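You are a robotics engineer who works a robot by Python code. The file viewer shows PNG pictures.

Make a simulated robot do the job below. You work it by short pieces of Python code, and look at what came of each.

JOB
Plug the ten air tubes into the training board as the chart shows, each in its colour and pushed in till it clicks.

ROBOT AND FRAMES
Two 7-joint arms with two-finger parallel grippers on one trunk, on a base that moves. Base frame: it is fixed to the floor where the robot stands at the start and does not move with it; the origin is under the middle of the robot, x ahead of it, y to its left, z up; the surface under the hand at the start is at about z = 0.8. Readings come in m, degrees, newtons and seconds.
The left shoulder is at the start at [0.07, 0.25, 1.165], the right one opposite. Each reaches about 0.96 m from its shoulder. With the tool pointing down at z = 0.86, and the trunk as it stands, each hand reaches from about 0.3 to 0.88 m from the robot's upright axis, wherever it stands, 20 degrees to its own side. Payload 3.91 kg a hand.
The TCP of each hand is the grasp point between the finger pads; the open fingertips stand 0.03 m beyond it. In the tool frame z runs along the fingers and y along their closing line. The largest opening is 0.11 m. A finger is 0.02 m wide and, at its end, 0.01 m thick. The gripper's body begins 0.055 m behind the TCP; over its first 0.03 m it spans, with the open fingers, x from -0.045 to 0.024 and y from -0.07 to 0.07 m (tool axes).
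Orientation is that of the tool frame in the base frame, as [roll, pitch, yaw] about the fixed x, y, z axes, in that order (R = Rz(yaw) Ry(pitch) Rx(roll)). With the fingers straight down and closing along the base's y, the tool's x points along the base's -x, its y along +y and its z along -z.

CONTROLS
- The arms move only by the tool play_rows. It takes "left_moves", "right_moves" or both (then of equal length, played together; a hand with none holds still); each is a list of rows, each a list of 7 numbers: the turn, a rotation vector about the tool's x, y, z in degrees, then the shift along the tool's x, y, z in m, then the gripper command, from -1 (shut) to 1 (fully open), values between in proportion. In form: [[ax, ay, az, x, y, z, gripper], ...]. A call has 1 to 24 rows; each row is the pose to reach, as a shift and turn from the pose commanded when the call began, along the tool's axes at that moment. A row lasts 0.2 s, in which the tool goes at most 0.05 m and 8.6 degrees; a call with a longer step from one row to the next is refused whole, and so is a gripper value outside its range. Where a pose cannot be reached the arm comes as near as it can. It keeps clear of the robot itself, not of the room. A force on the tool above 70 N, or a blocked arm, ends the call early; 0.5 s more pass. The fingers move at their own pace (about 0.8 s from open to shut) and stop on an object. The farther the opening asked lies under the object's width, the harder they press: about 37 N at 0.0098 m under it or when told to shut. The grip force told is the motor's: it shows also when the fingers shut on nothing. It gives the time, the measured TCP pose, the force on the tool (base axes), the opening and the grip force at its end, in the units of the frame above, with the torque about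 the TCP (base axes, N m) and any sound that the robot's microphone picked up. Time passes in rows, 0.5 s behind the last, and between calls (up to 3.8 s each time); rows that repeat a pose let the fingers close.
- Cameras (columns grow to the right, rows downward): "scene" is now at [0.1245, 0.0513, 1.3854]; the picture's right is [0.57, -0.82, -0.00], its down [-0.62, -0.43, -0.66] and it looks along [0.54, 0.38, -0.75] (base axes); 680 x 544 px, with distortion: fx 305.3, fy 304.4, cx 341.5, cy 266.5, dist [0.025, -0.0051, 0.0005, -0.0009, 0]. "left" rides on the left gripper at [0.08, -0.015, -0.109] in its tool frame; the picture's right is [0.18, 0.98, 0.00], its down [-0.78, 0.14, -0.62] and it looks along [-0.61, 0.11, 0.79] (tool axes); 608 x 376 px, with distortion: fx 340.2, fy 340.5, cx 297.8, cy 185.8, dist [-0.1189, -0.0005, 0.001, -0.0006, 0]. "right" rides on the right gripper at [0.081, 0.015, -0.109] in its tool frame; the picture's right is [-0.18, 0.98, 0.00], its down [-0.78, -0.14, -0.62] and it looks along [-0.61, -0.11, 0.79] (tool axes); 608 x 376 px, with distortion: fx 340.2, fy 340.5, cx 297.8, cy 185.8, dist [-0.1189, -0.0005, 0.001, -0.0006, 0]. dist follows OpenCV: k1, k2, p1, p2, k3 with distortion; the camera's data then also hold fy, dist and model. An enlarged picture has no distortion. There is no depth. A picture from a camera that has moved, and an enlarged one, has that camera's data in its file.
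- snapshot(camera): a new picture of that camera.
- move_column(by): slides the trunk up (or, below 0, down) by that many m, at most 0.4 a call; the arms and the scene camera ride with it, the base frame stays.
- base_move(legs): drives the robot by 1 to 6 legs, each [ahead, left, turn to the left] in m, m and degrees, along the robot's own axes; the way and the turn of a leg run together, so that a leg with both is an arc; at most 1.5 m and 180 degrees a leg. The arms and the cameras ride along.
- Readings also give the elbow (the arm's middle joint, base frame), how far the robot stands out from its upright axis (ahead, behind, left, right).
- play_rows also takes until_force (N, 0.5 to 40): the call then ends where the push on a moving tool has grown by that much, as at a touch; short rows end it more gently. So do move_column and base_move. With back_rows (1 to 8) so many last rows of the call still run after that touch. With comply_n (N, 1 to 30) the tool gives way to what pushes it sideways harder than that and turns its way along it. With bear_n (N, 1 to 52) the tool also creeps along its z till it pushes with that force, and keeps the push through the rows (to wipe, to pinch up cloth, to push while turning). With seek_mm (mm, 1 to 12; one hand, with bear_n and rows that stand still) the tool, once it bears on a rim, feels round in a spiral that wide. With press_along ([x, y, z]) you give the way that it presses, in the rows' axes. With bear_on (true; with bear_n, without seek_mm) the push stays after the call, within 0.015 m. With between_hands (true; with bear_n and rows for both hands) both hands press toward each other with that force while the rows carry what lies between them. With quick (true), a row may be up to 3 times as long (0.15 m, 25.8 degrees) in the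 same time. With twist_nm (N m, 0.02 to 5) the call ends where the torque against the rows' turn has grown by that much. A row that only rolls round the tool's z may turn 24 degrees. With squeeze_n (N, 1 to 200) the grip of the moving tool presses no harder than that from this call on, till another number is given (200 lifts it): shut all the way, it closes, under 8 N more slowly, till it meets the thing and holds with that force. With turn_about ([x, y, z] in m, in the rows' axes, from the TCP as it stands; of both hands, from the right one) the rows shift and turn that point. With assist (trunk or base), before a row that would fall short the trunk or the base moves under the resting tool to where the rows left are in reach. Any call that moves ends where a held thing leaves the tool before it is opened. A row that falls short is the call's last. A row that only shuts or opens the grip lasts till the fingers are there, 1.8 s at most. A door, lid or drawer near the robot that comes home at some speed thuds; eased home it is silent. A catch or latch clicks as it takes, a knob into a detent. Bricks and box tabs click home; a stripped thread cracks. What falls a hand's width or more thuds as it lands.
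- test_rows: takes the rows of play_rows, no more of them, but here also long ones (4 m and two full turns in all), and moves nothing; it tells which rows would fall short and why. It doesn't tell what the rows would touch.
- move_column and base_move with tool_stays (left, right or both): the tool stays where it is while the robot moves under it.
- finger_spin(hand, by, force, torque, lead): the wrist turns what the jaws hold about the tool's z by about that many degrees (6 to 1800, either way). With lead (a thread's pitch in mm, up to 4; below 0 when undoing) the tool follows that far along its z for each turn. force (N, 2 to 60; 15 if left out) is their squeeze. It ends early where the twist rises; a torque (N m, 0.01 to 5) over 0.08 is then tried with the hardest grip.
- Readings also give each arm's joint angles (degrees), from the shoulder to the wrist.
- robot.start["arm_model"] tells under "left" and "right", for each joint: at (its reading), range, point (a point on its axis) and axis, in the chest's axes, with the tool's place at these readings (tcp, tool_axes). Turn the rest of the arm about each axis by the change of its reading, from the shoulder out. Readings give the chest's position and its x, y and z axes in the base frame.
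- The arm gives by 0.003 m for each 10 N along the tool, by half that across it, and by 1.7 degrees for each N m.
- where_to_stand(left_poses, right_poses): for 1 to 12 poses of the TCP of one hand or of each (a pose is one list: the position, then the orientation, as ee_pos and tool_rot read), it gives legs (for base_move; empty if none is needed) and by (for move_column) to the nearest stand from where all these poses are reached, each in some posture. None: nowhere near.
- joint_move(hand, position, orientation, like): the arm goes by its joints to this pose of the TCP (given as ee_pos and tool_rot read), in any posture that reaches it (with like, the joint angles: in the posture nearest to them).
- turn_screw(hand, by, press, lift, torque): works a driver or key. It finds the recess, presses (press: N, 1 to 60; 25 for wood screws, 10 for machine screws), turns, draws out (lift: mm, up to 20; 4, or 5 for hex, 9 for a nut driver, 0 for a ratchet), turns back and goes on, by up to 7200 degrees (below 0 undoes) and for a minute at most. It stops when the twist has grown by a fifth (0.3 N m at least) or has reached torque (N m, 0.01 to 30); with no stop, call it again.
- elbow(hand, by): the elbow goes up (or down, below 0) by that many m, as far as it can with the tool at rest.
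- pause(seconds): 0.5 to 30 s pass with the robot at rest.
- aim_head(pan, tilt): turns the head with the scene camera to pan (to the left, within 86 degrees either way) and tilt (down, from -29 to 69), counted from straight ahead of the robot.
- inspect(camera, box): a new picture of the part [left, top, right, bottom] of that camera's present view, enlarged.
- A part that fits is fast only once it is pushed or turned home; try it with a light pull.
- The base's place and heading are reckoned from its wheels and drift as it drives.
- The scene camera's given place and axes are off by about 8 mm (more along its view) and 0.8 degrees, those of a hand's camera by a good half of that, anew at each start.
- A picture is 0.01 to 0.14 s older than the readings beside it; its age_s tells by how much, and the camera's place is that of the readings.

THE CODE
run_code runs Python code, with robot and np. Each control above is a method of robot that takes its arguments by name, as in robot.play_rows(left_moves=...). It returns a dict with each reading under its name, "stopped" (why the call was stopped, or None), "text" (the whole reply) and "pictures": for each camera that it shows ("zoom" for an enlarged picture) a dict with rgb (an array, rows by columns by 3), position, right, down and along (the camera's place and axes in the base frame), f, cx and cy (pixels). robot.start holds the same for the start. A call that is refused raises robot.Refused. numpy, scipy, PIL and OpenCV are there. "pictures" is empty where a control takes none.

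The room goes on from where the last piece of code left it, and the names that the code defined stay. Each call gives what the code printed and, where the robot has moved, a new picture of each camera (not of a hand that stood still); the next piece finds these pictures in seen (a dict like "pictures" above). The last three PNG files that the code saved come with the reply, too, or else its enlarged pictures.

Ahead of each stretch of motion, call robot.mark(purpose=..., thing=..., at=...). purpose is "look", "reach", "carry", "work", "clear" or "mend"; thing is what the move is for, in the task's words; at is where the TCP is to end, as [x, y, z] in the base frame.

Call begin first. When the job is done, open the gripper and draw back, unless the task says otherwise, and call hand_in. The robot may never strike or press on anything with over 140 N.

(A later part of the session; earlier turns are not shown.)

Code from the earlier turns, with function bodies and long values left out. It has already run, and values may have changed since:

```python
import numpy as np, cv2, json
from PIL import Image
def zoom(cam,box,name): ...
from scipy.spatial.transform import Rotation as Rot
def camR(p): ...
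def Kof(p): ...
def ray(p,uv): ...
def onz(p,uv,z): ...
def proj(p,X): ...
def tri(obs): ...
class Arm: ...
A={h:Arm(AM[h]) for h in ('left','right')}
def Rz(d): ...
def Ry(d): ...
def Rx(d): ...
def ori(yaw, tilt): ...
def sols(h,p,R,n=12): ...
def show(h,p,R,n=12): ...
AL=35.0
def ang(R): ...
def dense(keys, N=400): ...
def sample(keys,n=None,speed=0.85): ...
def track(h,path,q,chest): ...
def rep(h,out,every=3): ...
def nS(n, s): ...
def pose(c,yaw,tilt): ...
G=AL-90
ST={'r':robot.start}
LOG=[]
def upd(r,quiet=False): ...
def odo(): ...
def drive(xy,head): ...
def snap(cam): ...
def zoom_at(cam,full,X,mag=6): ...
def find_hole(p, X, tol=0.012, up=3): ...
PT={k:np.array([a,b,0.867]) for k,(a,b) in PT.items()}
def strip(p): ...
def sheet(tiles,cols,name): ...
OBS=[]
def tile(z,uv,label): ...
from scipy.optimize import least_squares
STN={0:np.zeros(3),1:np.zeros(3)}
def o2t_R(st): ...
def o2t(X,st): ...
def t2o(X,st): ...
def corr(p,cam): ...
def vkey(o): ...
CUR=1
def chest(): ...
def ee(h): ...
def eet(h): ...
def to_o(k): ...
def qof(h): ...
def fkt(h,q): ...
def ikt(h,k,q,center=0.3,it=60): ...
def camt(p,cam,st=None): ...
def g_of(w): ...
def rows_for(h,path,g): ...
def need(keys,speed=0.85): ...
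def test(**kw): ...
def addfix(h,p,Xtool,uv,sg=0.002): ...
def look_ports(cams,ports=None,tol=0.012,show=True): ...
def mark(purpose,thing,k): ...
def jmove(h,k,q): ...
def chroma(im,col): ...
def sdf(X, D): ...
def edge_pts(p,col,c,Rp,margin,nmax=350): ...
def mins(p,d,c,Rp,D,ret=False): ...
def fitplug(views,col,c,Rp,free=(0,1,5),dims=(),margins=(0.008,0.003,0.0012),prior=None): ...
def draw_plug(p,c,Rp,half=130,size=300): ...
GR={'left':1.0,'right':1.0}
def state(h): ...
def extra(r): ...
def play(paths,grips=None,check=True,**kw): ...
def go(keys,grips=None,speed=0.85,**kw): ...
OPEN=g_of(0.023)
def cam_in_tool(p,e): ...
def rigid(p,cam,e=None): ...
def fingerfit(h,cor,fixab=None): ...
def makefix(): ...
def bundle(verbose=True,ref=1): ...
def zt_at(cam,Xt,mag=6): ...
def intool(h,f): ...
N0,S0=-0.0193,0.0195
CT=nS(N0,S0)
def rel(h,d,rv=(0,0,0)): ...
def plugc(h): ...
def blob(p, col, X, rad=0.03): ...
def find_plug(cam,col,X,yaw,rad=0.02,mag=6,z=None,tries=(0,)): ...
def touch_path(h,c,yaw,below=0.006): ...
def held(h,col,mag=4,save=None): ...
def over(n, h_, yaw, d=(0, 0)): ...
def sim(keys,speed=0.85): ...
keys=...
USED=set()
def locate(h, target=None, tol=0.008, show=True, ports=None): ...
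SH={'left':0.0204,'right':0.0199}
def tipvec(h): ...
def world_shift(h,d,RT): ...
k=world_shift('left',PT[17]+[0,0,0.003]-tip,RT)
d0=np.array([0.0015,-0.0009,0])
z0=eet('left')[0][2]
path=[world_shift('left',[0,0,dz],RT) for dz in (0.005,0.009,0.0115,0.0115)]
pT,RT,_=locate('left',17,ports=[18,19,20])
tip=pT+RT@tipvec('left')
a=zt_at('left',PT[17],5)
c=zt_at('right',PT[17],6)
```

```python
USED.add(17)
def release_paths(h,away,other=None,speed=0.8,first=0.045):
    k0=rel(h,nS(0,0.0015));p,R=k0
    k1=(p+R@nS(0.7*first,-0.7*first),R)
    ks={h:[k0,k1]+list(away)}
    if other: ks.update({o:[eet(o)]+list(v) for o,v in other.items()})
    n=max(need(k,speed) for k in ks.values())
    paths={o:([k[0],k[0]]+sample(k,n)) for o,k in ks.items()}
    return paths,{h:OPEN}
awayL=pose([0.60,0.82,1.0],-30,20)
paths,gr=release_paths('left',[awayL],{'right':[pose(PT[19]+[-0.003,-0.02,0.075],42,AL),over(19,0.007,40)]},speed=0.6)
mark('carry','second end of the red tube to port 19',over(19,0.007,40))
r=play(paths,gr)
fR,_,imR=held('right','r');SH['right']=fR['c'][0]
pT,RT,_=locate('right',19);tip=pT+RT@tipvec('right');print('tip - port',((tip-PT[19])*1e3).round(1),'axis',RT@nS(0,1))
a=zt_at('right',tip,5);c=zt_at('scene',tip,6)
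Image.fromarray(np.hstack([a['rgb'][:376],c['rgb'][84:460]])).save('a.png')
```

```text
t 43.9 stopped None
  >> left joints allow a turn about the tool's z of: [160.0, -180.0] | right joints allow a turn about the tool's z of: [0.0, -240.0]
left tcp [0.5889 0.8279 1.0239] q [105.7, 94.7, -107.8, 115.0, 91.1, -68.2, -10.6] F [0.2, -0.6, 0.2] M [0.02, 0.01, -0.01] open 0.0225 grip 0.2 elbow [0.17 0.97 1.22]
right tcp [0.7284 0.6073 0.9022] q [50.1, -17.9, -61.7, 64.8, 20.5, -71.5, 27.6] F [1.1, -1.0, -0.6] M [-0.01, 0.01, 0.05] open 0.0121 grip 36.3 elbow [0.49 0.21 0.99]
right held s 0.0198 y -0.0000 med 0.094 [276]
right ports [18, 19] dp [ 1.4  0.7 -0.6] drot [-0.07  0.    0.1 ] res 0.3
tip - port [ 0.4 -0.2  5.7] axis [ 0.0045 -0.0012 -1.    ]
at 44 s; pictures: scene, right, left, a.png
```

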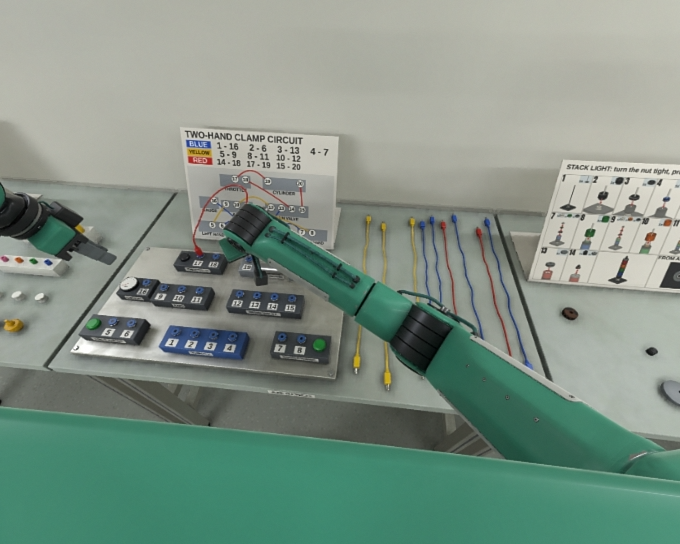

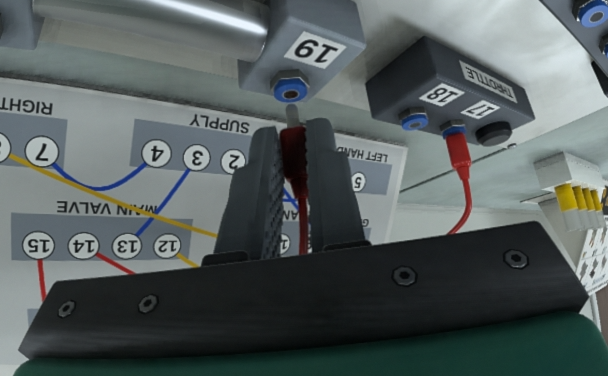

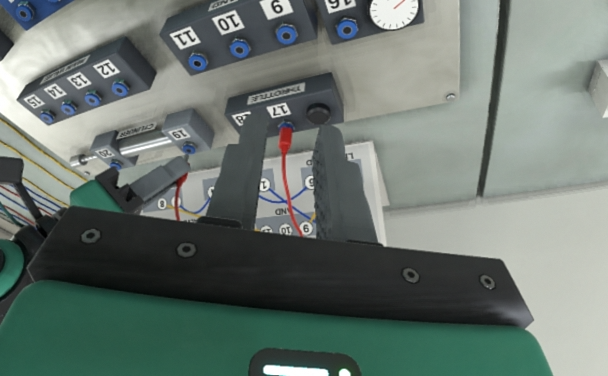

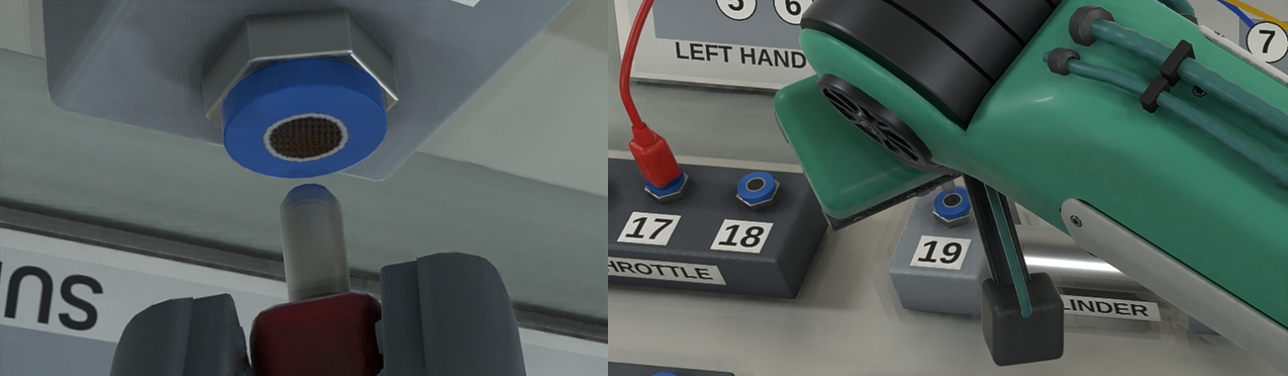

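```python
def press(h,n,RT,tip,over_=0.009,lim=24,step=0.003):
    d=PT[n]-tip;D=-d[2]+0.014+over_;d0=np.r_[d[:2],0]
    zs=list(np.linspace(0,D,int(np.ceil(D/step))+1)[1:])
    if np.linalg.norm(d0)>0.0008: zs=[min(0.001,max(0,-d[2]-0.003))]+zs
    z0=eet(h)[0][2]
    r=play({h:[world_shift(h,d0+[0,0,-z],RT) for z in zs]},until_force=lim)
    depth=z0-eet(h)[0][2]+d[2];sn='snap' in r['text'] or 'click' in r['text']
    print('depth %.4f'%depth,'snap' if sn else 'NO SNAP');return sn,depth
def pull(h,RT,want=4.0):
    F=ST['r'][h+'_ft_force'][2];up=(F+want)/1900.
    z0=eet(h)[0][2]
    r=play({h:[world_shift(h,[0,0,up*s],RT) for s in (0.6,1,1)]},check=False)
    print('pull: Fz %.1f rose %.4f'%(r[h+'_ft_force'][2],eet(h)[0][2]-z0));return r[h+'_ft_force'][2]
c=zt_at('left',tip,6);Image.fromarray(c['rgb']).save('b.png')
mark('work','press the red plug into port 19',over(19,-0.014,40))
sn,depth=press('right',19,RT,tip)
if sn: pull('right',RT)
a=zt_at('right',PT[19],5);c=zt_at('left',PT[19],6)
sheet([a['rgb'][:376],c['rgb'][:376]],2,'a.png')
```

```text
t 46.3 stopped None
  >> right joints allow a turn about the tool's z of: [0.0, -230.0] | heard: snap
right tcp [0.7298 0.6086 0.8824] q [51.1, -17.1, -66.0, 62.7, 22.1, -67.5, 30.3] F [1.1, -6.2, 16.7] M [0.0, -0.17, -0.09] open 0.0121 grip 37.0 elbow [0.49 0.2  0.99]
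depth 0.0141 snap
t 47.2 stopped None
  >> right joints allow a turn about the tool's z of: [10.0, -230.0]
right tcp [0.7302 0.6089 0.8828] q [51.3, -17.3, -65.7, 62.7, 22.6, -68.5, 30.0] F [1.1, -4.0, -0.9] M [-0.09, -0.05, -0.06] open 0.0121 grip 36.9 elbow [0.49 0.2  1.  ]
pull: Fz -0.9 rose 0.0004
at 47 s; pictures: scene, right, b.png, a.png
```

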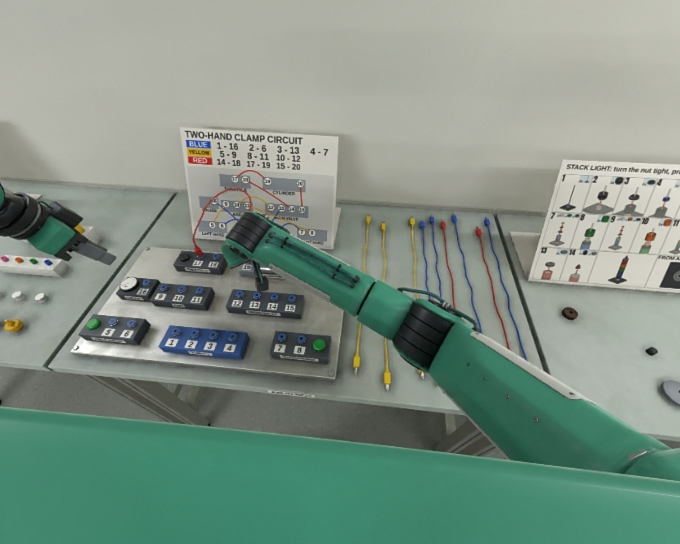

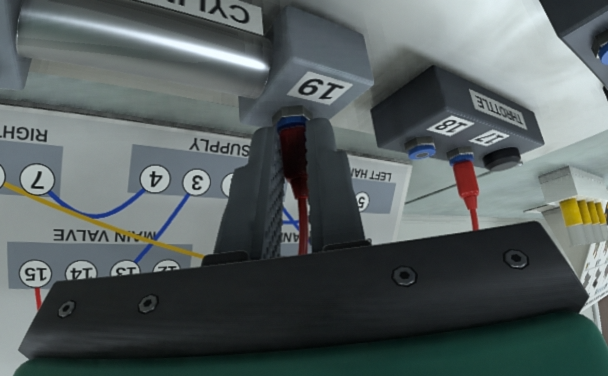

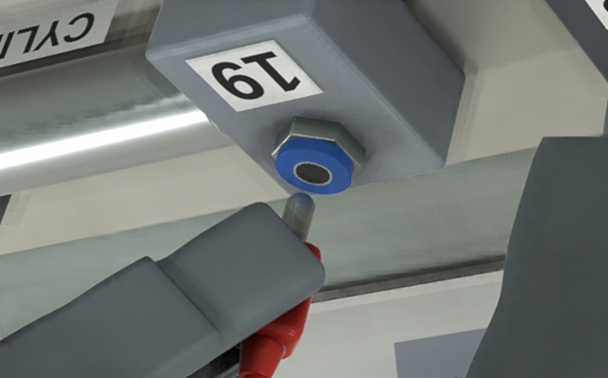

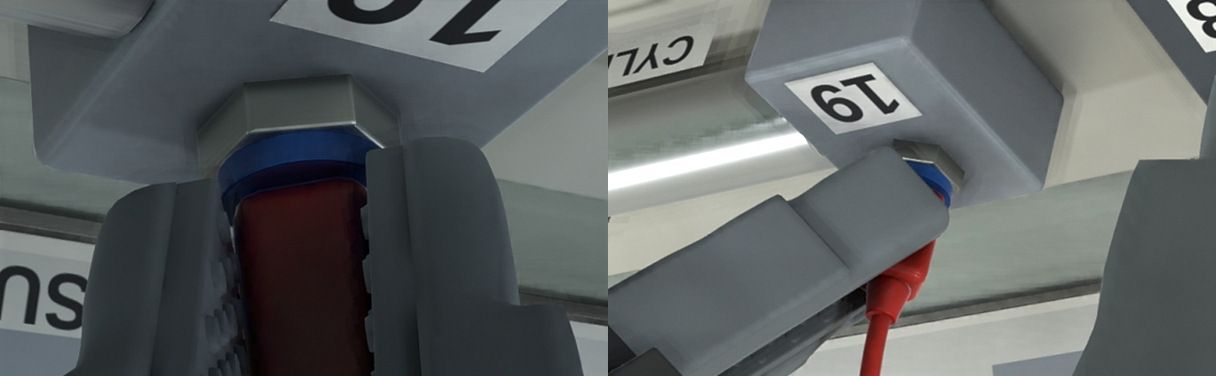

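```python
k=world_shift('right',[0,0,0.0022],RT)
r=play({'right':[k,k]},check=False)
USED.add(19)
fN,pN=find_plug('scene','y',[0.51,0.32],180);fF,pF=find_plug('scene','y',[0.975,0.32],0)
sheet([draw_plug(pN,fN['c'],fN['R']),draw_plug(pF,fF['c'],fF['R'])],2,'a.png')
# how does the controller choose the elbow?  replay the carry with a plain least-norm IK
i0=[i for i,l in enumerate(LOG) if l['time']==30.0][0]
def lp(l,h): return o2t(l[h+'_ee_pos'],CUR),o2t_R(CUR)@Rot.from_euler('xyz',l[h+'_tool_rot'],degrees=True).as_matrix()
for h in ('right','left'):
  for cen in (0,0.15):
    q=np.radians(LOG[i0][h+'_joint angles'])
    for kk in sample([lp(LOG[i0],h)]+keys[h],80): q,e,_=ikt(h,kk,q,center=cen,it=20)
    print(h,cen,np.degrees(q).round(0),LOG[i0+1][h+'_joint angles'])
```

```text
t 47.7 stopped None
  >> right joints allow a turn about the tool's z of: [10.0, -230.0]
right tcp [0.7304 0.609  0.8829] q [51.4, -17.3, -65.6, 62.7, 22.8, -68.8, 30.0] F [-0.4, -4.2, -4.6] M [-0.15, 0.04, -0.07] open 0.0121 grip 37.2 elbow [0.49 0.2  1.  ]
scene y [0.5133 0.3201 0.806 ] yaw 178.8 med 0.280 [221]
scene y [0.9798 0.3189 0.806 ] yaw -2.1 med 0.288 [121]
right 0 [ 49.  -6. -53.  86.  31. -84.  13.] [49.1, -5.3, -52.7, 87.7, 31.2, -84.6, 13.7]
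right 0.15 [ 74.   4. -84.  86.  55. -64.  35.] [49.1, -5.3, -52.7, 87.7, 31.2, -84.6, 13.7]
left 0 [  99.   73. -122.   99.   94.  -31.   -8.] [98.5, 73.0, -122.1, 100.0, 92.0, -31.0, -6.5]
left 0.15 [ 54.  74. -67.  99.  83. -45.  -9.] [98.5, 73.0, -122.1, 100.0, 92.0, -31.0, -6.5]
at 48 s; pictures: scene, a.png
```

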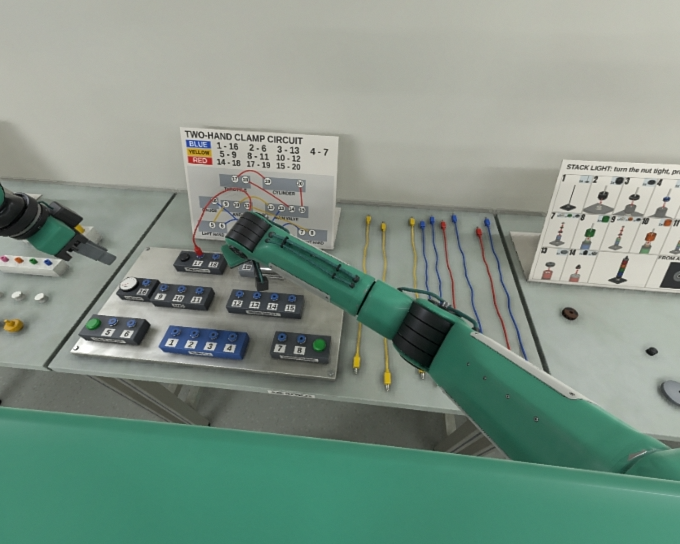

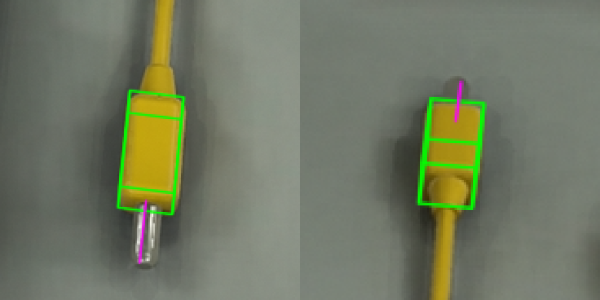

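```python
def simp(paths,every=3,q0=None,test_=True):
    out={}
    for h,pth in paths.items():
        q=qof(h) if q0 is None else q0[h];o=[];prev=fkt(h,q)[:2]
        for kk in pth:
            for k2 in sample([prev,kk],3): q,e,_=ikt(h,k2,q,center=0,it=12)
            prev=kk;x,R,ps=fkt(h,q);o.append((q,e,ps,kk))
        out[h]=o
    n=len(o)
    for i in range(n):
        if i%every and i!=n-1: continue
        s='%2d'%i
        for h in out:
            q,e,ps,kk=out[h][i];m=A[h].margin(q);s+=' | %s c%s m%3d(j%d)%s el%s wr%s'%(h[0],(kk[0]+kk[1]@CT).round(2),m.min(),m.argmin()+1,' ERR%.3f'%e if e>0.002 else '',ps[3].round(2),ps[5].round(2))
        if len(out)==2:
            cs=[out[h][i][3][0]+out[h][i][3][1]@CT for h in out];ws=[out[h][i][2][5] for h in out];s+=' d%.2f w%.2f'%(np.linalg.norm(cs[0]-cs[1]),np.linalg.norm(ws[0]-ws[1]))
        print(s)
    print('n',n,{h:np.degrees(out[h][-1][0]).round(0).tolist() for h in out})
    if test_ and q0 is None and n<=24: print(robot.test_rows(**{h+'_moves':rows_for(h,p,GR[h]) for h,p in paths.items()})['text'])
    return {h:out[h][-1][0] for h in out}
def mk(keys,speed=0.88,start=None):
    ks={h:[eet(h) if start is None else start[h]]+list(k) for h,k in keys.items()};n=max(need(k,speed) for k in ks.values())
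    return {h:sample(k,n) for h,k in ks.items()}
cF=fF['c']
hovF=pose(cF+[-0.002,0,0.03],179,G)
paths,gr=release_paths('right',[pose([0.72,0.42,0.97],75,18),pose([0.87,0.31,0.93],140,-25),hovF],speed=0.97)
qs=simp(paths)
qs2=simp({'right':sample([hovF,pose(cF,179,G)],3)+sample([pose(cF,179,G),pose(cF+[-0.02,0,0.04],178,G+8),pose([0.88,0.25,0.90],145,-10),pose([0.82,0.17,0.92],100,AL)])},q0=qs)
```

```text
0 | r c[0.75 0.62 0.86] m  5(j2) el[0.49 0.21 1.  ] wr[0.65 0.54 1.04]
 3 | r c[0.72 0.58 0.91] m 11(j2) el[0.5  0.17 0.99] wr[0.62 0.5  1.09]
 6 | r c[0.72 0.47 0.96] m 23(j2) el[0.53 0.08 1.02] wr[0.67 0.39 1.15]
 9 | r c[0.73 0.4  0.97] m 16(j6) el[0.55 0.04 1.05] wr[0.72 0.34 1.18]
12 | r c[0.76 0.36 0.96] m 11(j6) el[0.57 0.04 1.09] wr[0.76 0.34 1.18]
15 | r c[0.81 0.32 0.95] m 13(j6) el[0.58 0.06 1.12] wr[0.79 0.36 1.16]
18 | r c[0.87 0.31 0.93] m 23(j6) el[0.58 0.07 1.14] wr[0.8  0.37 1.13]
21 | r c[0.93 0.31 0.89] m 26(j2) el[0.58 0.07 1.12] wr[0.8  0.36 1.06]
24 | r c[0.97 0.32 0.84] m 26(j2) el[0.57 0.06 1.09] wr[0.8  0.33 0.97]
25 | r c[0.98 0.32 0.84] m 26(j2) el[0.57 0.06 1.09] wr[0.8  0.32 0.96]
n 26 {'right': [71.0, 3.0, -99.0, 51.0, 21.0, -48.0, -95.0]}
 0 | r c[0.98 0.32 0.82] m 25(j2) el[0.57 0.07 1.08] wr[0.8  0.32 0.95]
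 3 | r c[0.97 0.32 0.82] m 26(j2) el[0.57 0.07 1.09] wr[0.8  0.32 0.96]
 6 | r c[0.93 0.3  0.87] m 29(j2) el[0.58 0.04 1.13] wr[0.81 0.32 1.06]
 9 | r c[0.9  0.27 0.89] m 31(j2) el[0.58 0.03 1.14] wr[0.84 0.29 1.1 ]
12 | r c[0.87 0.24 0.9 ] m 25(j6) el[0.58 0.01 1.13] wr[0.86 0.25 1.12]
15 | r c[0.84 0.21 0.91] m 22(j6) el[ 0.56 -0.03  1.12] wr[0.87 0.17 1.12]
18 | r c[0.83 0.19 0.92] m 26(j6) el[ 0.54 -0.09  1.09] wr[0.86 0.09 1.11]
21 | r c[0.82 0.17 0.92] m 31(j6) el[ 0.51 -0.12  1.07] wr[0.84 0.04 1.1 ]
n 22 {'right': [62.0, 30.0, -58.0, 67.0, 94.0, -84.0, -71.0]}
at 48 s; pictures: none, as the robot has not moved
```

```python
def slerp(Ra,Rb,s): return Ra@Rot.from_rotvec(Rot.from_matrix(Ra.T@Rb).as_rotvec()*s).as_matrix()
def via(c,Ra,Rb,s):
    R=slerp(Ra,Rb,s);return (np.array(c,float)-R@CT,R)
def release_paths(h,away,other=None,speed=0.9,first=0.045):
    k0=rel(h,nS(0,0.0015));p,R=k0
    k1=(p+R@nS(0.7*first,-0.7*first),R)
    ks={h:[k0,k1]+list(away)}
    if other: ks.update({o:[eet(o)]+list(v) for o,v in other.items()})
    n=max(need(k,speed) for k in ks.values())
    paths={o:([k[0]]+sample(k,n)) for o,k in ks.items()}
    return paths,{h:OPEN}
Ra=eet('right')[1]
paths,gr=release_paths('right',[via([0.74,0.42,0.97],Ra,hovF[1],0.3),via([0.89,0.28,0.92],Ra,hovF[1],0.72),hovF],speed=0.97)
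qs=simp(paths)
if len(paths['right'])<=24:
    mark('reach','far plug of the first yellow tube',pose(cF,179,G))
    r=play(paths,gr)
    fF,c=find_plug('right','y',cF,0,mag=4);intool('right',fF)
    Image.fromarray(np.hstack([c['rgb'],draw_plug(c,fF['c'],fF['R'],size=378)])).save('a.png')
    zoom('scene',[140,130,390,330],'b')
```

```text
0 | r c[0.75 0.62 0.86] m  5(j2) el[0.49 0.21 1.  ] wr[0.65 0.54 1.04]
 3 | r c[0.72 0.55 0.93] m 15(j2) el[0.52 0.14 1.  ] wr[0.63 0.47 1.11]
 6 | r c[0.73 0.46 0.96] m 23(j6) el[0.55 0.07 1.04] wr[0.63 0.41 1.15]
 9 | r c[0.75 0.39 0.97] m 22(j6) el[0.56 0.01 1.07] wr[0.65 0.36 1.15]
12 | r c[0.81 0.32 0.95] m 29(j6) el[ 0.56 -0.03  1.1 ] wr[0.69 0.32 1.13]
15 | r c[0.88 0.28 0.93] m 40(j6) el[ 0.57 -0.04  1.12] wr[0.74 0.29 1.09]
18 | r c[0.93 0.29 0.89] m 36(j2) el[ 0.57 -0.    1.12] wr[0.77 0.3  1.04]
21 | r c[0.97 0.31 0.84] m 27(j2) el[0.58 0.06 1.11] wr[0.8  0.32 0.97]
22 | r c[0.98 0.32 0.84] m 25(j2) el[0.57 0.07 1.11] wr[0.8  0.32 0.96]
n 23 {'right': [73.0, 3.0, -105.0, 51.0, 24.0, -47.0, -91.0]}
every row is in reach
t 52.9 stopped None
  >> right joints allow a turn about the tool's z of: [270.0, -100.0]
right tcp [0.9595 0.3208 0.856 ] q [73.4, 3.9, -103.6, 52.9, 22.7, -47.9, -90.3] F [-0.2, -0.5, 0.2] M [0.0, 0.03, 0.03] open 0.0227 grip 0.1 elbow [0.57 0.06 1.11]
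right y [0.9791 0.3192 0.806 ] yaw -0.1 med 0.109 [613]
in tool: n -0.0501 y 0.0018 s 0.0194 axis tilt n -0.3 y -0.8 med 0.109 [613]
at 53 s; pictures: scene, right, a.png, b.png
```

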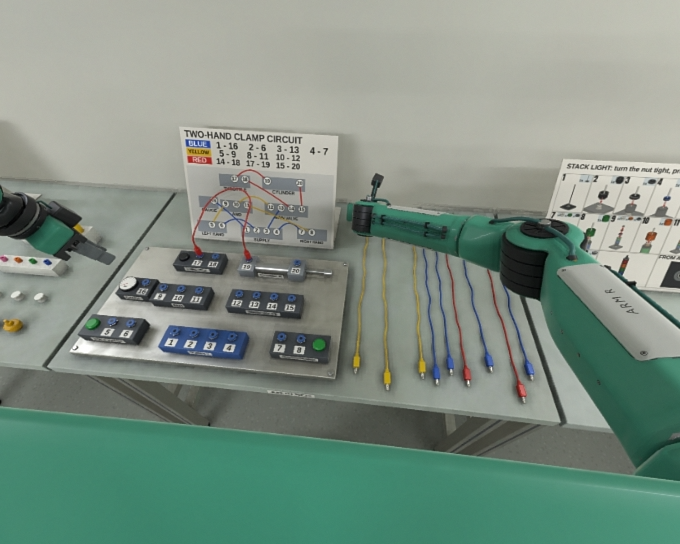

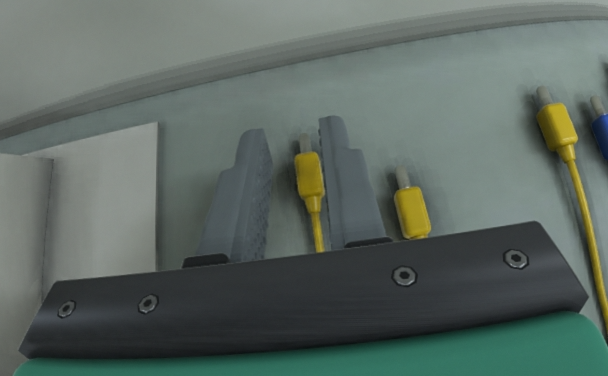

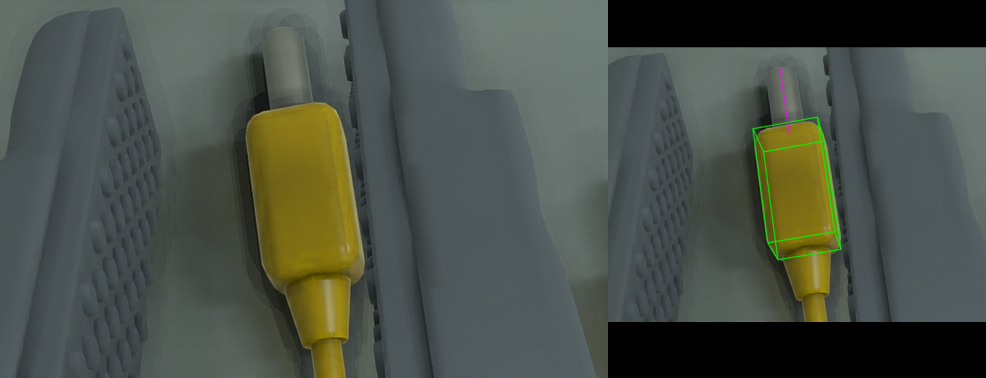

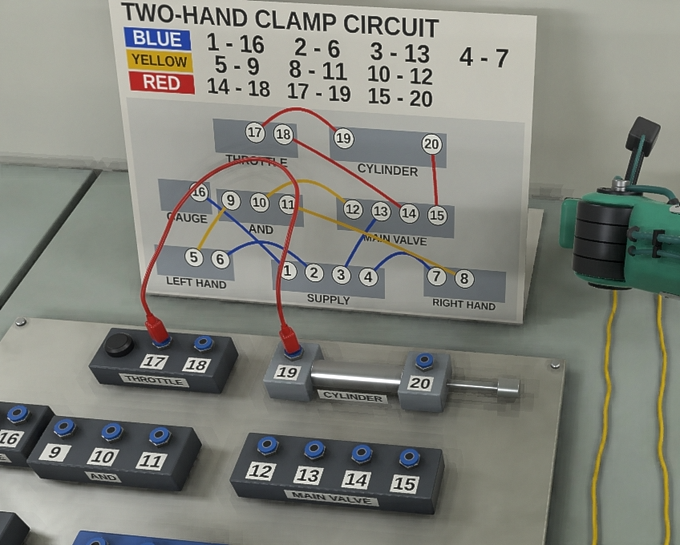

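```python
NN={'left':N0,'right':N0}
def grasp(h,col,f,yaw=None):
    yaw=f['yaw'] if yaw is None else yaw
    r=play({h:touch_path(h,f['c'],yaw)},until_force=2.5)
    p,R=eet(h)
    if not r['stopped'] or abs(p[2]-0.826)>0.0035: print('UNEXPECTED touch height',p[2]);return None
    g,c=find_plug(h,col,f['c'],f['yaw'],mag=4,z=p[2]+N0,rad=0.015);ct,ax=intool(h,g)
    Image.fromarray(np.hstack([c['rgb'],draw_plug(c,g['c'],g['R'],size=378)])).save('a.png')
    ds=ct@nS(0,1)-S0
    if abs(ct[1])>0.0045 or abs(ds)>0.006 or g['med']>0.25: print('CHECK before closing');return None
    dy=ct[1] if abs(ct[1])>0.0008 else 0;ds=ds if abs(ds)>0.0007 else 0
    k=rel(h,nS(0.0004,ds)+[0,dy,0])
    r=play({h:[k,k]},{h:[GR[h],-1]},check=False)
    fh,_,im=held(h,col);SH[h]=fh['c'][0]
    Image.fromarray(im).save('a.png')
    return 0.011<r[h+'_opening']<0.013
ok=grasp('right','y',fF);print(ok)
c=plugc('right');cN=fN['c']
hovN=pose(cN+[0.004,0,0.035],-8,G)
waitR=pose([0.845,0.20,0.915],105,AL)
paths=mk({'right':[pose(c+[-0.02,0,0.04],178,G+8),pose([0.89,0.26,0.895],145,-10),waitR],'left':[pose([0.56,0.62,0.99],-20,-5),pose([0.53,0.45,0.94],-10,-35)]})
qs=simp(paths)
qs=simp({'left':sample([paths['left'][-1],pose([0.52,0.35,0.89],-8,-50),hovN,pose(cN,-8,G)])},q0=qs)
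```

```text
t 55.8 stopped stopped in row 11 (right hand): the force on the tool changed by as much as was asked; the commanded pose now lies on the row's line, as far along as the tool got
  >> right joints allow a turn about the tool's z of: [280.0, -100.0] | stopped in row 11 (right hand): the force on the tool changed by as much as was asked; the commanded pose now lies on the row's line, as far along as the tool got
right tcp [0.9603 0.319  0.8255] q [71.2, 2.1, -105.7, 48.4, 21.2, -44.7, -88.8] F [-0.5, -0.1, 0.2] M [0.03, 0.02, 0.0] open 0.0227 grip 0.1 elbow [0.57 0.07 1.09]
right y [0.9814 0.3196 0.8062] yaw 0.2 med 0.103 [373]
in tool: n -0.0194 y -0.0007 s 0.0211 axis tilt n -0.3 y -0.5 med 0.103 [373]
t 56.4 stopped None
  >> right joints allow a turn about the tool's z of: [280.0, -100.0]
right tcp [0.9605 0.3192 0.8252] q [71.3, 2.1, -105.7, 48.3, 21.9, -44.3, -89.6] F [0.5, -0.1, 1.5] M [0.04, -0.05, 0.03] open 0.012 grip 37.3 elbow [0.57 0.07 1.09]
right held s 0.0208 y 0.0001 med 0.074 [349]
True
 0 | r c[0.97 0.32 0.82] m 25(j2) el[0.57 0.07 1.11] wr[0.8  0.32 0.96] | l c[0.6  0.81 1.  ] m 28(j4) el[0.18 0.97 1.22] wr[0.53 0.85 1.2 ] d0.64 w0.64
 3 | r c[0.93 0.31 0.87] m 28(j2) el[0.58 0.05 1.14] wr[0.82 0.32 1.06] | l c[0.58 0.74 1.  ] m 20(j4) el[0.23 0.96 1.23] wr[0.54 0.76 1.21] d0.57 w0.54
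 6 | r c[0.9  0.28 0.89] m 29(j2) el[0.59 0.04 1.15] wr[0.85 0.3  1.1 ] | l c[0.57 0.67 0.99] m 17(j4) el[0.31 0.95 1.25] wr[0.56 0.67 1.21] d0.53 w0.49
 9 | r c[0.88 0.25 0.9 ] m 29(j6) el[0.58 0.03 1.15] wr[0.88 0.25 1.12] | l c[0.56 0.6  0.99] m 19(j4) el[0.39 0.91 1.27] wr[0.58 0.59 1.2 ] d0.49 w0.46
12 | r c[0.86 0.23 0.91] m 26(j6) el[ 0.57 -0.01  1.13] wr[0.89 0.18 1.12] | l c[0.54 0.53 0.97] m 25(j4) el[0.47 0.85 1.27] wr[0.61 0.52 1.18] d0.44 w0.44
15 | r c[0.85 0.21 0.91] m 29(j6) el[ 0.55 -0.06  1.11] wr[0.88 0.1  1.1 ] | l c[0.53 0.47 0.95] m 26(j6) el[0.52 0.78 1.24] wr[0.64 0.45 1.14] d0.41 w0.43
17 | r c[0.84 0.2  0.92] m 31(j6) el[ 0.54 -0.08  1.1 ] wr[0.88 0.08 1.09] | l c[0.53 0.45 0.94] m 25(j6) el[0.54 0.76 1.23] wr[0.65 0.43 1.12] d0.40 w0.42
n 18 {'right': [68.0, 24.0, -66.0, 56.0, 100.0, -83.0, -79.0], 'left': [92.0, 32.0, -109.0, 107.0, 118.0, -89.0, 59.0]}
every row is in reach
 0 | l c[0.53 0.43 0.94] m 25(j6) el[0.55 0.74 1.23] wr[0.66 0.41 1.11]
 3 | l c[0.52 0.34 0.88] m 21(j6) el[0.57 0.64 1.15] wr[0.69 0.31 1.01]
 6 | l c[0.51 0.32 0.81] m 21(j6) el[0.57 0.6  1.1 ] wr[0.69 0.3  0.93]
n 7 {'left': [73.0, 8.0, -112.0, 74.0, 127.0, -93.0, 54.0]}
at 56 s; pictures: scene, right, a.png
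```

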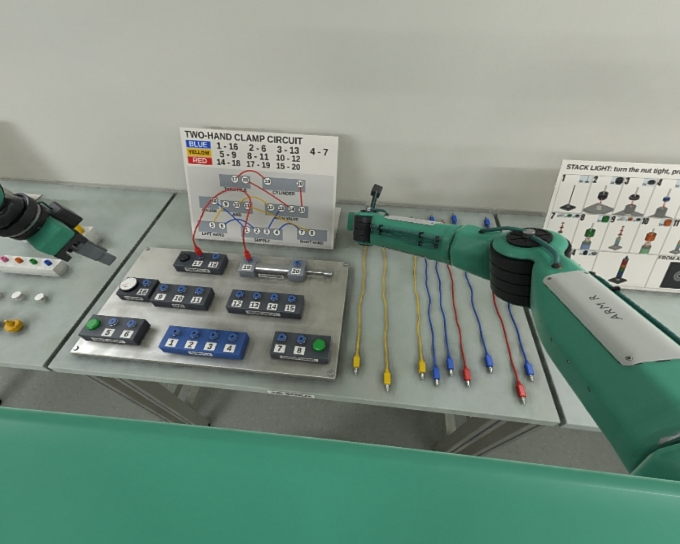

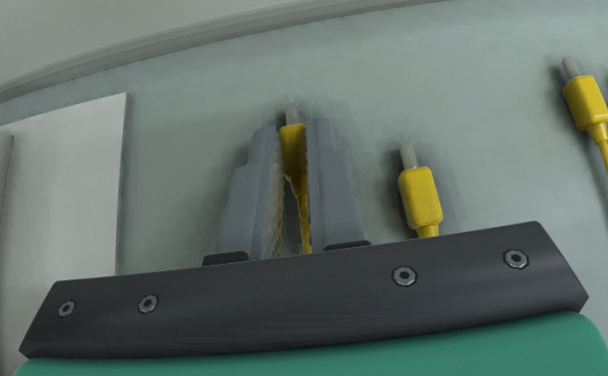

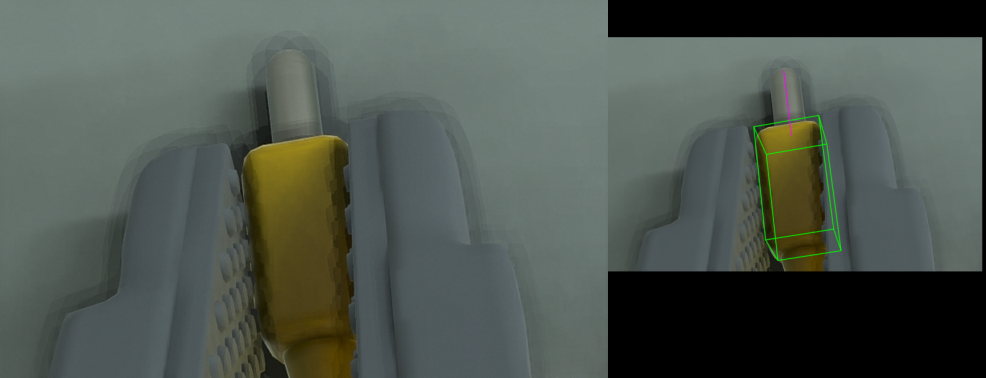

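```python
hovN=pose(cN+[0.0,0,0.05],-7,G)
waitR=pose([0.858,0.195,0.915],105,AL)
paths=mk({'right':[pose(c+[-0.012,-0.003,0.04],178,G+8),pose([0.905,0.245,0.90],145,-10),waitR],'left':[pose([0.56,0.62,0.99],-20,-5),pose([0.53,0.43,0.94],-10,-37),hovN]})
qs=simp(paths,every=4)
mark('reach','near plug of the first yellow tube',pose(cN,0,G))
r=play(paths)
fN,c=find_plug('left','y',cN,175,mag=4,rad=0.03);intool('left',fN)
Image.fromarray(np.hstack([c['rgb'],draw_plug(c,fN['c'],fN['R'],size=378)])).save('a.png')
```

```text
0 | r c[0.97 0.32 0.83] m 25(j2) el[0.57 0.07 1.11] wr[0.81 0.32 0.96] | l c[0.6 0.8 1. ] m 27(j4) el[0.18 0.97 1.22] wr[0.53 0.84 1.21] d0.64 w0.64
 4 | r c[0.94 0.28 0.88] m 28(j2) el[0.59 0.05 1.15] wr[0.84 0.31 1.08] | l c[0.57 0.68 0.99] m 18(j4) el[0.3  0.95 1.25] wr[0.56 0.68 1.21] d0.55 w0.49
 8 | r c[0.9  0.24 0.9 ] m 30(j2) el[0.59 0.04 1.16] wr[0.88 0.26 1.12] | l c[0.55 0.55 0.98] m 23(j4) el[0.45 0.86 1.27] wr[0.6  0.53 1.19] d0.47 w0.40
12 | r c[0.87 0.21 0.91] m 26(j6) el[ 0.58 -0.    1.14] wr[0.91 0.17 1.12] | l c[0.53 0.42 0.94] m 24(j6) el[0.55 0.74 1.22] wr[0.66 0.4  1.11] d0.40 w0.34
16 | r c[0.86 0.2  0.91] m 30(j6) el[ 0.55 -0.06  1.1 ] wr[0.89 0.08 1.09] | l c[0.51 0.33 0.86] m 21(j6) el[0.57 0.63 1.14] wr[0.69 0.31 0.99] d0.37 w0.32
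17 | r c[0.86 0.19 0.92] m 31(j6) el[ 0.55 -0.07  1.1 ] wr[0.89 0.07 1.09] | l c[0.51 0.32 0.86] m 21(j6) el[0.57 0.62 1.13] wr[0.69 0.3  0.98] d0.37 w0.32
n 18 {'right': [69.0, 23.0, -66.0, 51.0, 100.0, -84.0, -82.0], 'left': [78.0, 10.0, -110.0, 80.0, 130.0, -94.0, 58.0]}
every row is in reach
t 61.2 stopped None
  >> left joints allow a turn about the tool's z of: [240.0, -130.0] | right joints allow a turn about the tool's z of: [250.0, -90.0]
right tcp [0.8628 0.1755 0.9367] q [69.4, 23.7, -65.8, 53.5, 100.2, -84.1, -80.9] F [0.1, 0.2, -0.9] M [0.01, -0.01, 0.02] open 0.012 grip 37.2 elbow [ 0.55 -0.08  1.1 ]
left tcp [0.5373 0.3171 0.8729] q [77.5, 10.4, -109.0, 80.9, 129.0, -94.1, 58.6] F [1.2, 0.0, 0.4] M [0.0, 0.04, 0.03] open 0.0225 grip 0.1 elbow [0.57 0.62 1.13]
left y [0.5092 0.3177 0.806 ] yaw 173.5 med 0.137 [517]
in tool: n -0.0667 y -0.0032 s 0.0284 axis tilt n 0.3 y -0.6 med 0.137 [517]
at 61 s; pictures: scene, right, left, a.png
```

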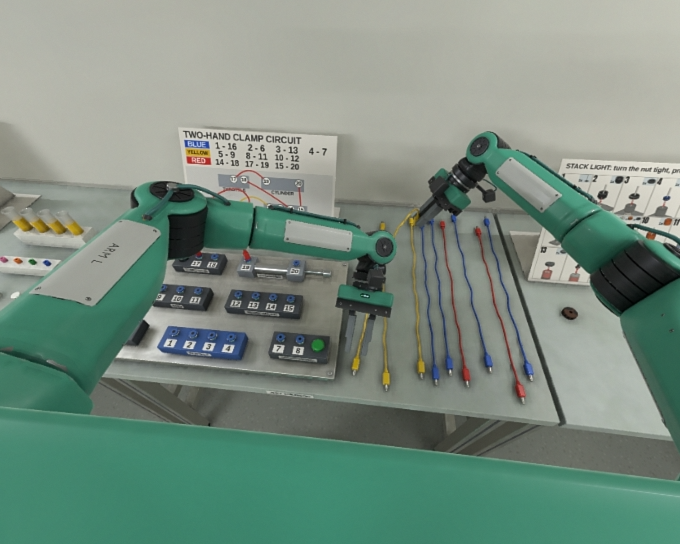

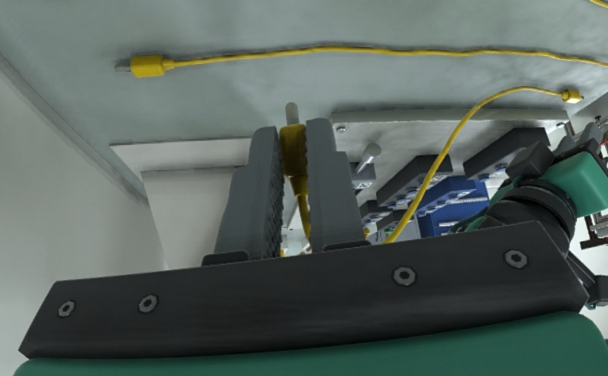

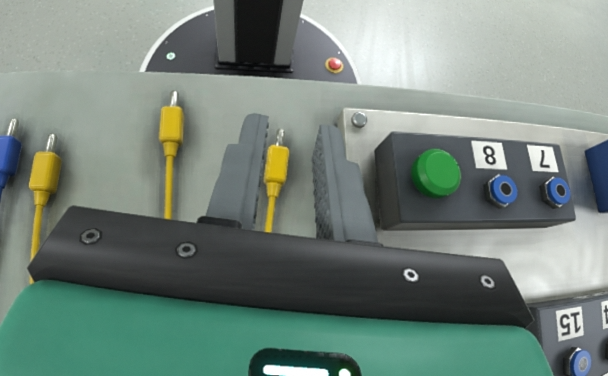

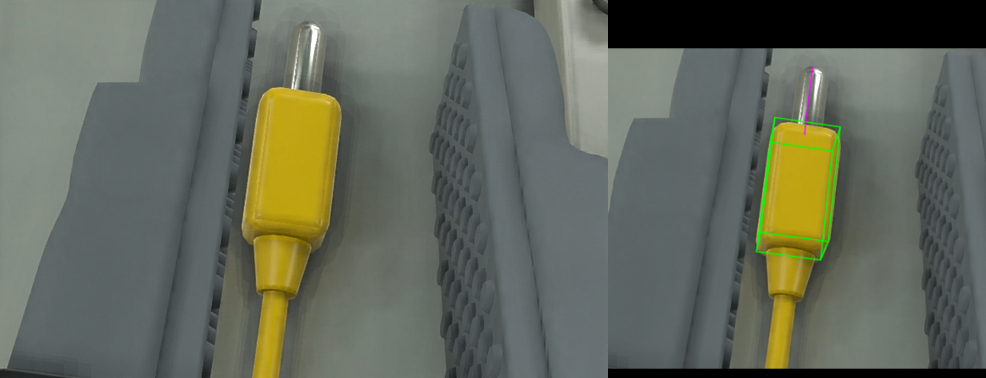

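```python
ok=grasp('left','y',fN);print(ok)
for n in PT: print(n,PT[n][:2],end='; ')
print()
def base_t():
    p,h=odo();return o2t(p,CUR)[:2],h-10+np.degrees(STN[CUR][2])
print(base_t())
c=plugc('left')
paths=mk({'left':[pose(c+[0.008,0,0.035],-6,G+8),pose([0.56,0.34,0.90],-12,-8),pose([0.56,0.47,0.97],-25,AL)],'right':[pose([0.80,0.21,0.95],85,AL),pose([0.64,0.26,0.98],25,AL)]})
qs=simp(paths)
```

```text
t 65.0 stopped stopped in row 14 (left hand): the force on the tool changed by as much as was asked; the commanded pose now lies on the row's line, as far along as the tool got
  >> left joints allow a turn about the tool's z of: [230.0, -140.0] | stopped in row 14 (left hand): the force on the tool changed by as much as was asked; the commanded pose now lies on the row's line, as far along as the tool got
left tcp [0.5261 0.316  0.8257] q [73.1, 9.0, -111.1, 77.5, 126.7, -91.6, 55.9] F [-0.5, 0.0, 0.0] M [0.04, 0.0, -0.03] open 0.0225 grip 0.1 elbow [0.57 0.61 1.1 ]
left y [0.5093 0.319  0.8064] yaw 172.9 med 0.076 [364]
in tool: n -0.0194 y 0.0012 s 0.0169 axis tilt n -0.4 y 0.6 med 0.076 [364]
t 65.7 stopped None
  >> left joints allow a turn about the tool's z of: [230.0, -140.0]
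left tcp [0.5273 0.3173 0.8253] q [73.0, 9.1, -110.9, 76.9, 126.9, -91.9, 55.8] F [-1.0, 1.4, 2.0] M [0.0, 0.06, -0.03] open 0.0117 grip 37.4 elbow [0.57 0.61 1.1 ]
left held s 0.0187 y 0.0001 med 0.095 [361]
True
1 [0.5239 0.7145]; 2 [0.5239 0.6724]; 3 [0.524  0.6303]; 4 [0.524  0.5882]; 5 [0.5338 0.8619]; 6 [0.5338 0.8198]; 7 [0.5341 0.483 ]; 8 [0.5342 0.4409]; 9 [0.634  0.7958]; 10 [0.6341 0.7517]; 11 [0.6342 0.7076]; 12 [0.6343 0.6094]; 13 [0.6343 0.5673]; 14 [0.6343 0.5252]; 15 [0.6344 0.4831]; 16 [0.644  0.8449]; 17 [0.7443 0.7519]; 18 [0.7444 0.7098]; 19 [0.7444 0.6205]; 20 [0.7444 0.4922]; 
(array([0.1206, 0.3092]), np.float64(0.5999999999999996))
 0 | l c[0.51 0.32 0.82] m 24(j6) el[0.57 0.62 1.12] wr[0.68 0.3  0.96] | r c[0.85 0.2  0.92] m 33(j6) el[ 0.54 -0.09  1.1 ] wr[0.88 0.07 1.1 ] d0.37 w0.33
 3 | l c[0.53 0.32 0.87] m 35(j6) el[0.58 0.65 1.19] wr[0.64 0.31 1.06] | r c[0.8  0.21 0.95] m 44(j6) el[ 0.5  -0.16  1.09] wr[0.79 0.08 1.13] d0.30 w0.28
 6 | l c[0.56 0.34 0.9 ] m 35(j3) el[0.57 0.68 1.24] wr[0.6  0.33 1.11] | r c[0.75 0.23 0.96] m 41(j4) el[ 0.48 -0.19  1.09] wr[0.7  0.11 1.14] d0.23 w0.25
 9 | l c[0.57 0.37 0.93] m 19(j4) el[0.55 0.73 1.28] wr[0.53 0.38 1.14] | r c[0.7  0.24 0.97] m 26(j4) el[ 0.47 -0.19  1.09] wr[0.62 0.14 1.15] d0.19 w0.26
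12 | l c[0.56 0.44 0.96] m  2(j4) el[0.48 0.83 1.28] wr[0.46 0.49 1.15] | r c[0.65 0.26 0.98] m 16(j4) el[ 0.49 -0.17  1.07] wr[0.54 0.19 1.15] d0.21 w0.31
14 | l c[0.56 0.47 0.97] m  0(j4) ERR0.008 el[0.44 0.87 1.28] wr[0.45 0.52 1.14] | r c[0.64 0.26 0.98] m 14(j4) el[ 0.49 -0.15  1.06] wr[0.52 0.21 1.16] d0.22 w0.33
n 15 {'left': [103.0, 52.0, -124.0, 144.0, 39.0, -60.0, 82.0], 'right': [60.0, 35.0, -71.0, 129.0, 41.0, -88.0, 59.0]}
left hand would fall short: row 15 (row 15: joint 4 at its end (1 is at the shoulder); short by 0.011 m and 2.0 degrees; the last pose is in reach with the trunk moved by 0.05 m; with assist the robot looks for a place from which the rows are in reach)
at 66 s; pictures: scene, left, a.png
```

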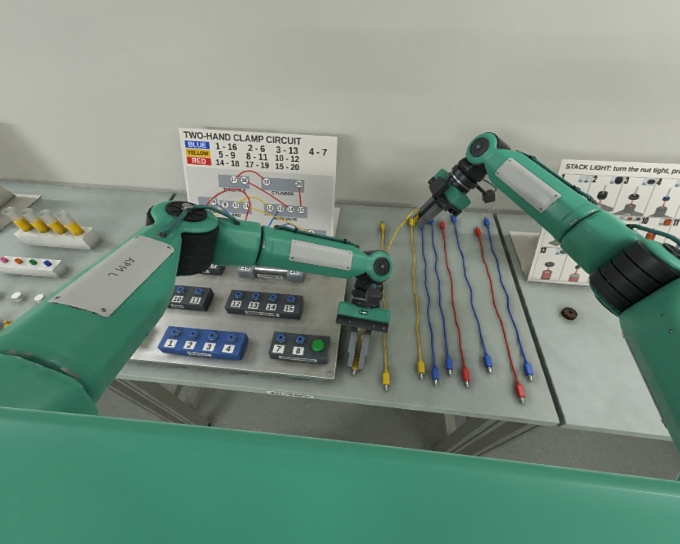

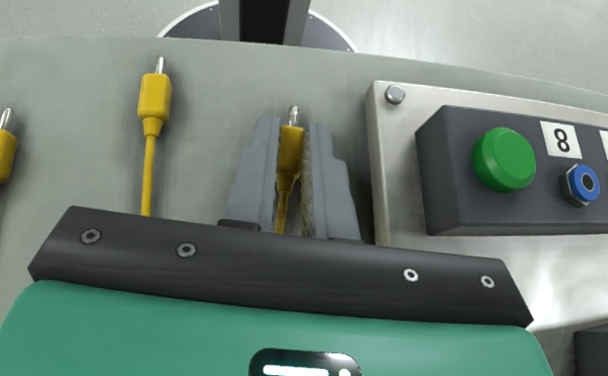

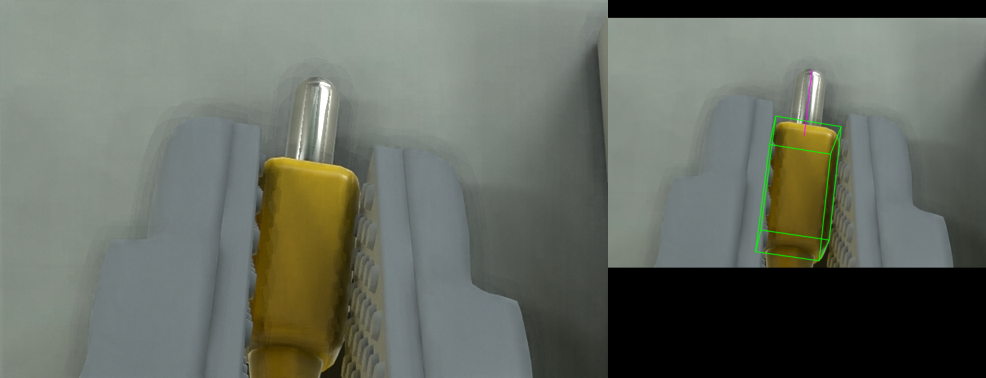

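```python
paths=mk({'left':[pose(c+[0.008,0,0.035],-6,G+8),pose([0.57,0.37,0.91],-10,-8),pose([0.59,0.60,0.935],-12,AL)],'right':[pose([0.80,0.23,0.95],90,AL),pose([0.67,0.37,0.95],60,AL)]})
qs=simp(paths)
def step_to(u,v,head=0.0):
    global CUR
    old=CUR;r=drive(t2o([u,v,0],CUR),10+head-np.degrees(STN[CUR][2]));extra(r)
    CUR=max(STN)+1;STN[CUR]=STN[old].copy()
    reloc()
def reloc(show=True):
    # planar fit of this stand from the free ports in the head camera
    for tol in (0.018,):
        full=corr(snap('scene'),'scene');D=[]
        for n in PT:
            if n in USED: continue
            X=t2o(PT[n],CUR);z=zoom_at('scene',full,X)
            if z is None: continue
            b=find_hole(corr(z,'scene'),X,tol)
            if b is None: continue
            D.append((n,onz(corr(z,'scene'),b[0],X[2]),z,b[0]))
    if not D: print('no ports seen');return
    x0=STN[CUR].copy()
    def f(x):
        STN[CUR]=x;return np.r_[np.concatenate([(o2t(X,CUR)-PT[n])[:2]/0.0005 for n,X,_,_ in D]),(x-x0)/[0.02,0.02,0.008]]
    s=least_squares(f,x0,x_scale=1e-3,loss='soft_l1');STN[CUR]=s.x
    res=np.abs(s.fun[:-3]).reshape(-1,2).max(1)
    for (n,X,z,uv),e in zip(D,res):
        if e<4: OBS.append(dict(cam='scene',st=CUR,n=n,p=strip(z),uv=uv))
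    print('reloc',[d[0] for d in D],'drift mm',((s.x-x0)[:2]*1e3).round(1),'deg %.2f'%np.degrees(s.x-x0)[2],'res mm %.1f'%(res.max()*.5),'base',base_t())
mark('carry','first yellow tube to ports 5 and 9',over(5,0.007,-12))
r=play(paths)
step_to(0.07,0.56)
print(plugc('left'),plugc('right'))
```

```text
0 | l c[0.51 0.32 0.82] m 24(j6) el[0.57 0.62 1.12] wr[0.68 0.3  0.96] | r c[0.85 0.2  0.92] m 32(j6) el[ 0.54 -0.09  1.1 ] wr[0.88 0.07 1.1 ] d0.38 w0.34
 3 | l c[0.54 0.33 0.88] m 34(j6) el[0.58 0.66 1.2 ] wr[0.65 0.32 1.07] | r c[0.81 0.22 0.95] m 40(j6) el[ 0.52 -0.13  1.09] wr[0.81 0.1  1.12] d0.30 w0.28
 6 | l c[0.57 0.36 0.91] m 33(j4) el[0.56 0.7  1.25] wr[0.6  0.36 1.12] | r c[0.76 0.26 0.95] m 48(j6) el[ 0.51 -0.15  1.09] wr[0.74 0.13 1.13] d0.23 w0.27
 9 | l c[0.58 0.44 0.92] m 16(j4) el[0.51 0.79 1.28] wr[0.54 0.45 1.14] | r c[0.72 0.31 0.95] m 40(j4) el[ 0.51 -0.14  1.08] wr[0.68 0.18 1.13] d0.20 w0.30
12 | l c[0.59 0.56 0.93] m  5(j4) el[0.38 0.91 1.26] wr[0.48 0.58 1.12] | r c[0.68 0.35 0.95] m 33(j4) el[ 0.52 -0.11  1.06] wr[0.62 0.24 1.13] d0.23 w0.37
14 | l c[0.59 0.6  0.94] m  4(j4) el[0.32 0.94 1.24] wr[0.46 0.63 1.11] | r c[0.67 0.37 0.95] m 32(j4) el[ 0.52 -0.1   1.06] wr[0.61 0.26 1.13] d0.24 w0.39
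n 15 {'left': [102.0, 73.0, -128.0, 139.0, 36.0, -55.0, 73.0], 'right': [62.0, 26.0, -74.0, 111.0, 56.0, -69.0, 21.0]}
every row is in reach
t 69.9 stopped None
  >> left joints allow a turn about the tool's z of: [250.0, -100.0] | right joints allow a turn about the tool's z of: [190.0, -280.0]
left tcp [0.5697 0.6042 0.9535] q [97.7, 73.2, -123.9, 140.1, 34.5, -56.3, 73.1] F [-0.1, 0.8, 0.0] M [0.0, 0.0, 0.03] open 0.0117 grip 37.0 elbow [0.31 0.94 1.23]
right tcp [0.6597 0.3524 0.9714] q [62.3, 27.1, -73.5, 112.3, 56.0, -68.7, 20.8] F [0.6, -0.4, -0.9] M [-0.02, 0.02, -0.01] open 0.012 grip 37.0 elbow [ 0.52 -0.1   1.06]
t 72.1 stopped None
reloc [1, 2, 3, 4, 5, 6, 7, 8, 9, 10, 11, 12, 13, 14, 16, 18] drift mm [ 0.8 -0.2] deg 0.03 res mm 0.2 base (array([0.0661, 0.576 ]), np.float64(0.3338446124662728))
[0.5388 0.8576 0.9344] [0.6186 0.6273 0.9524]
at 72 s; pictures: scene, right, left, 432_zoom.png, 433_zoom.png, 434_zoom.png
```

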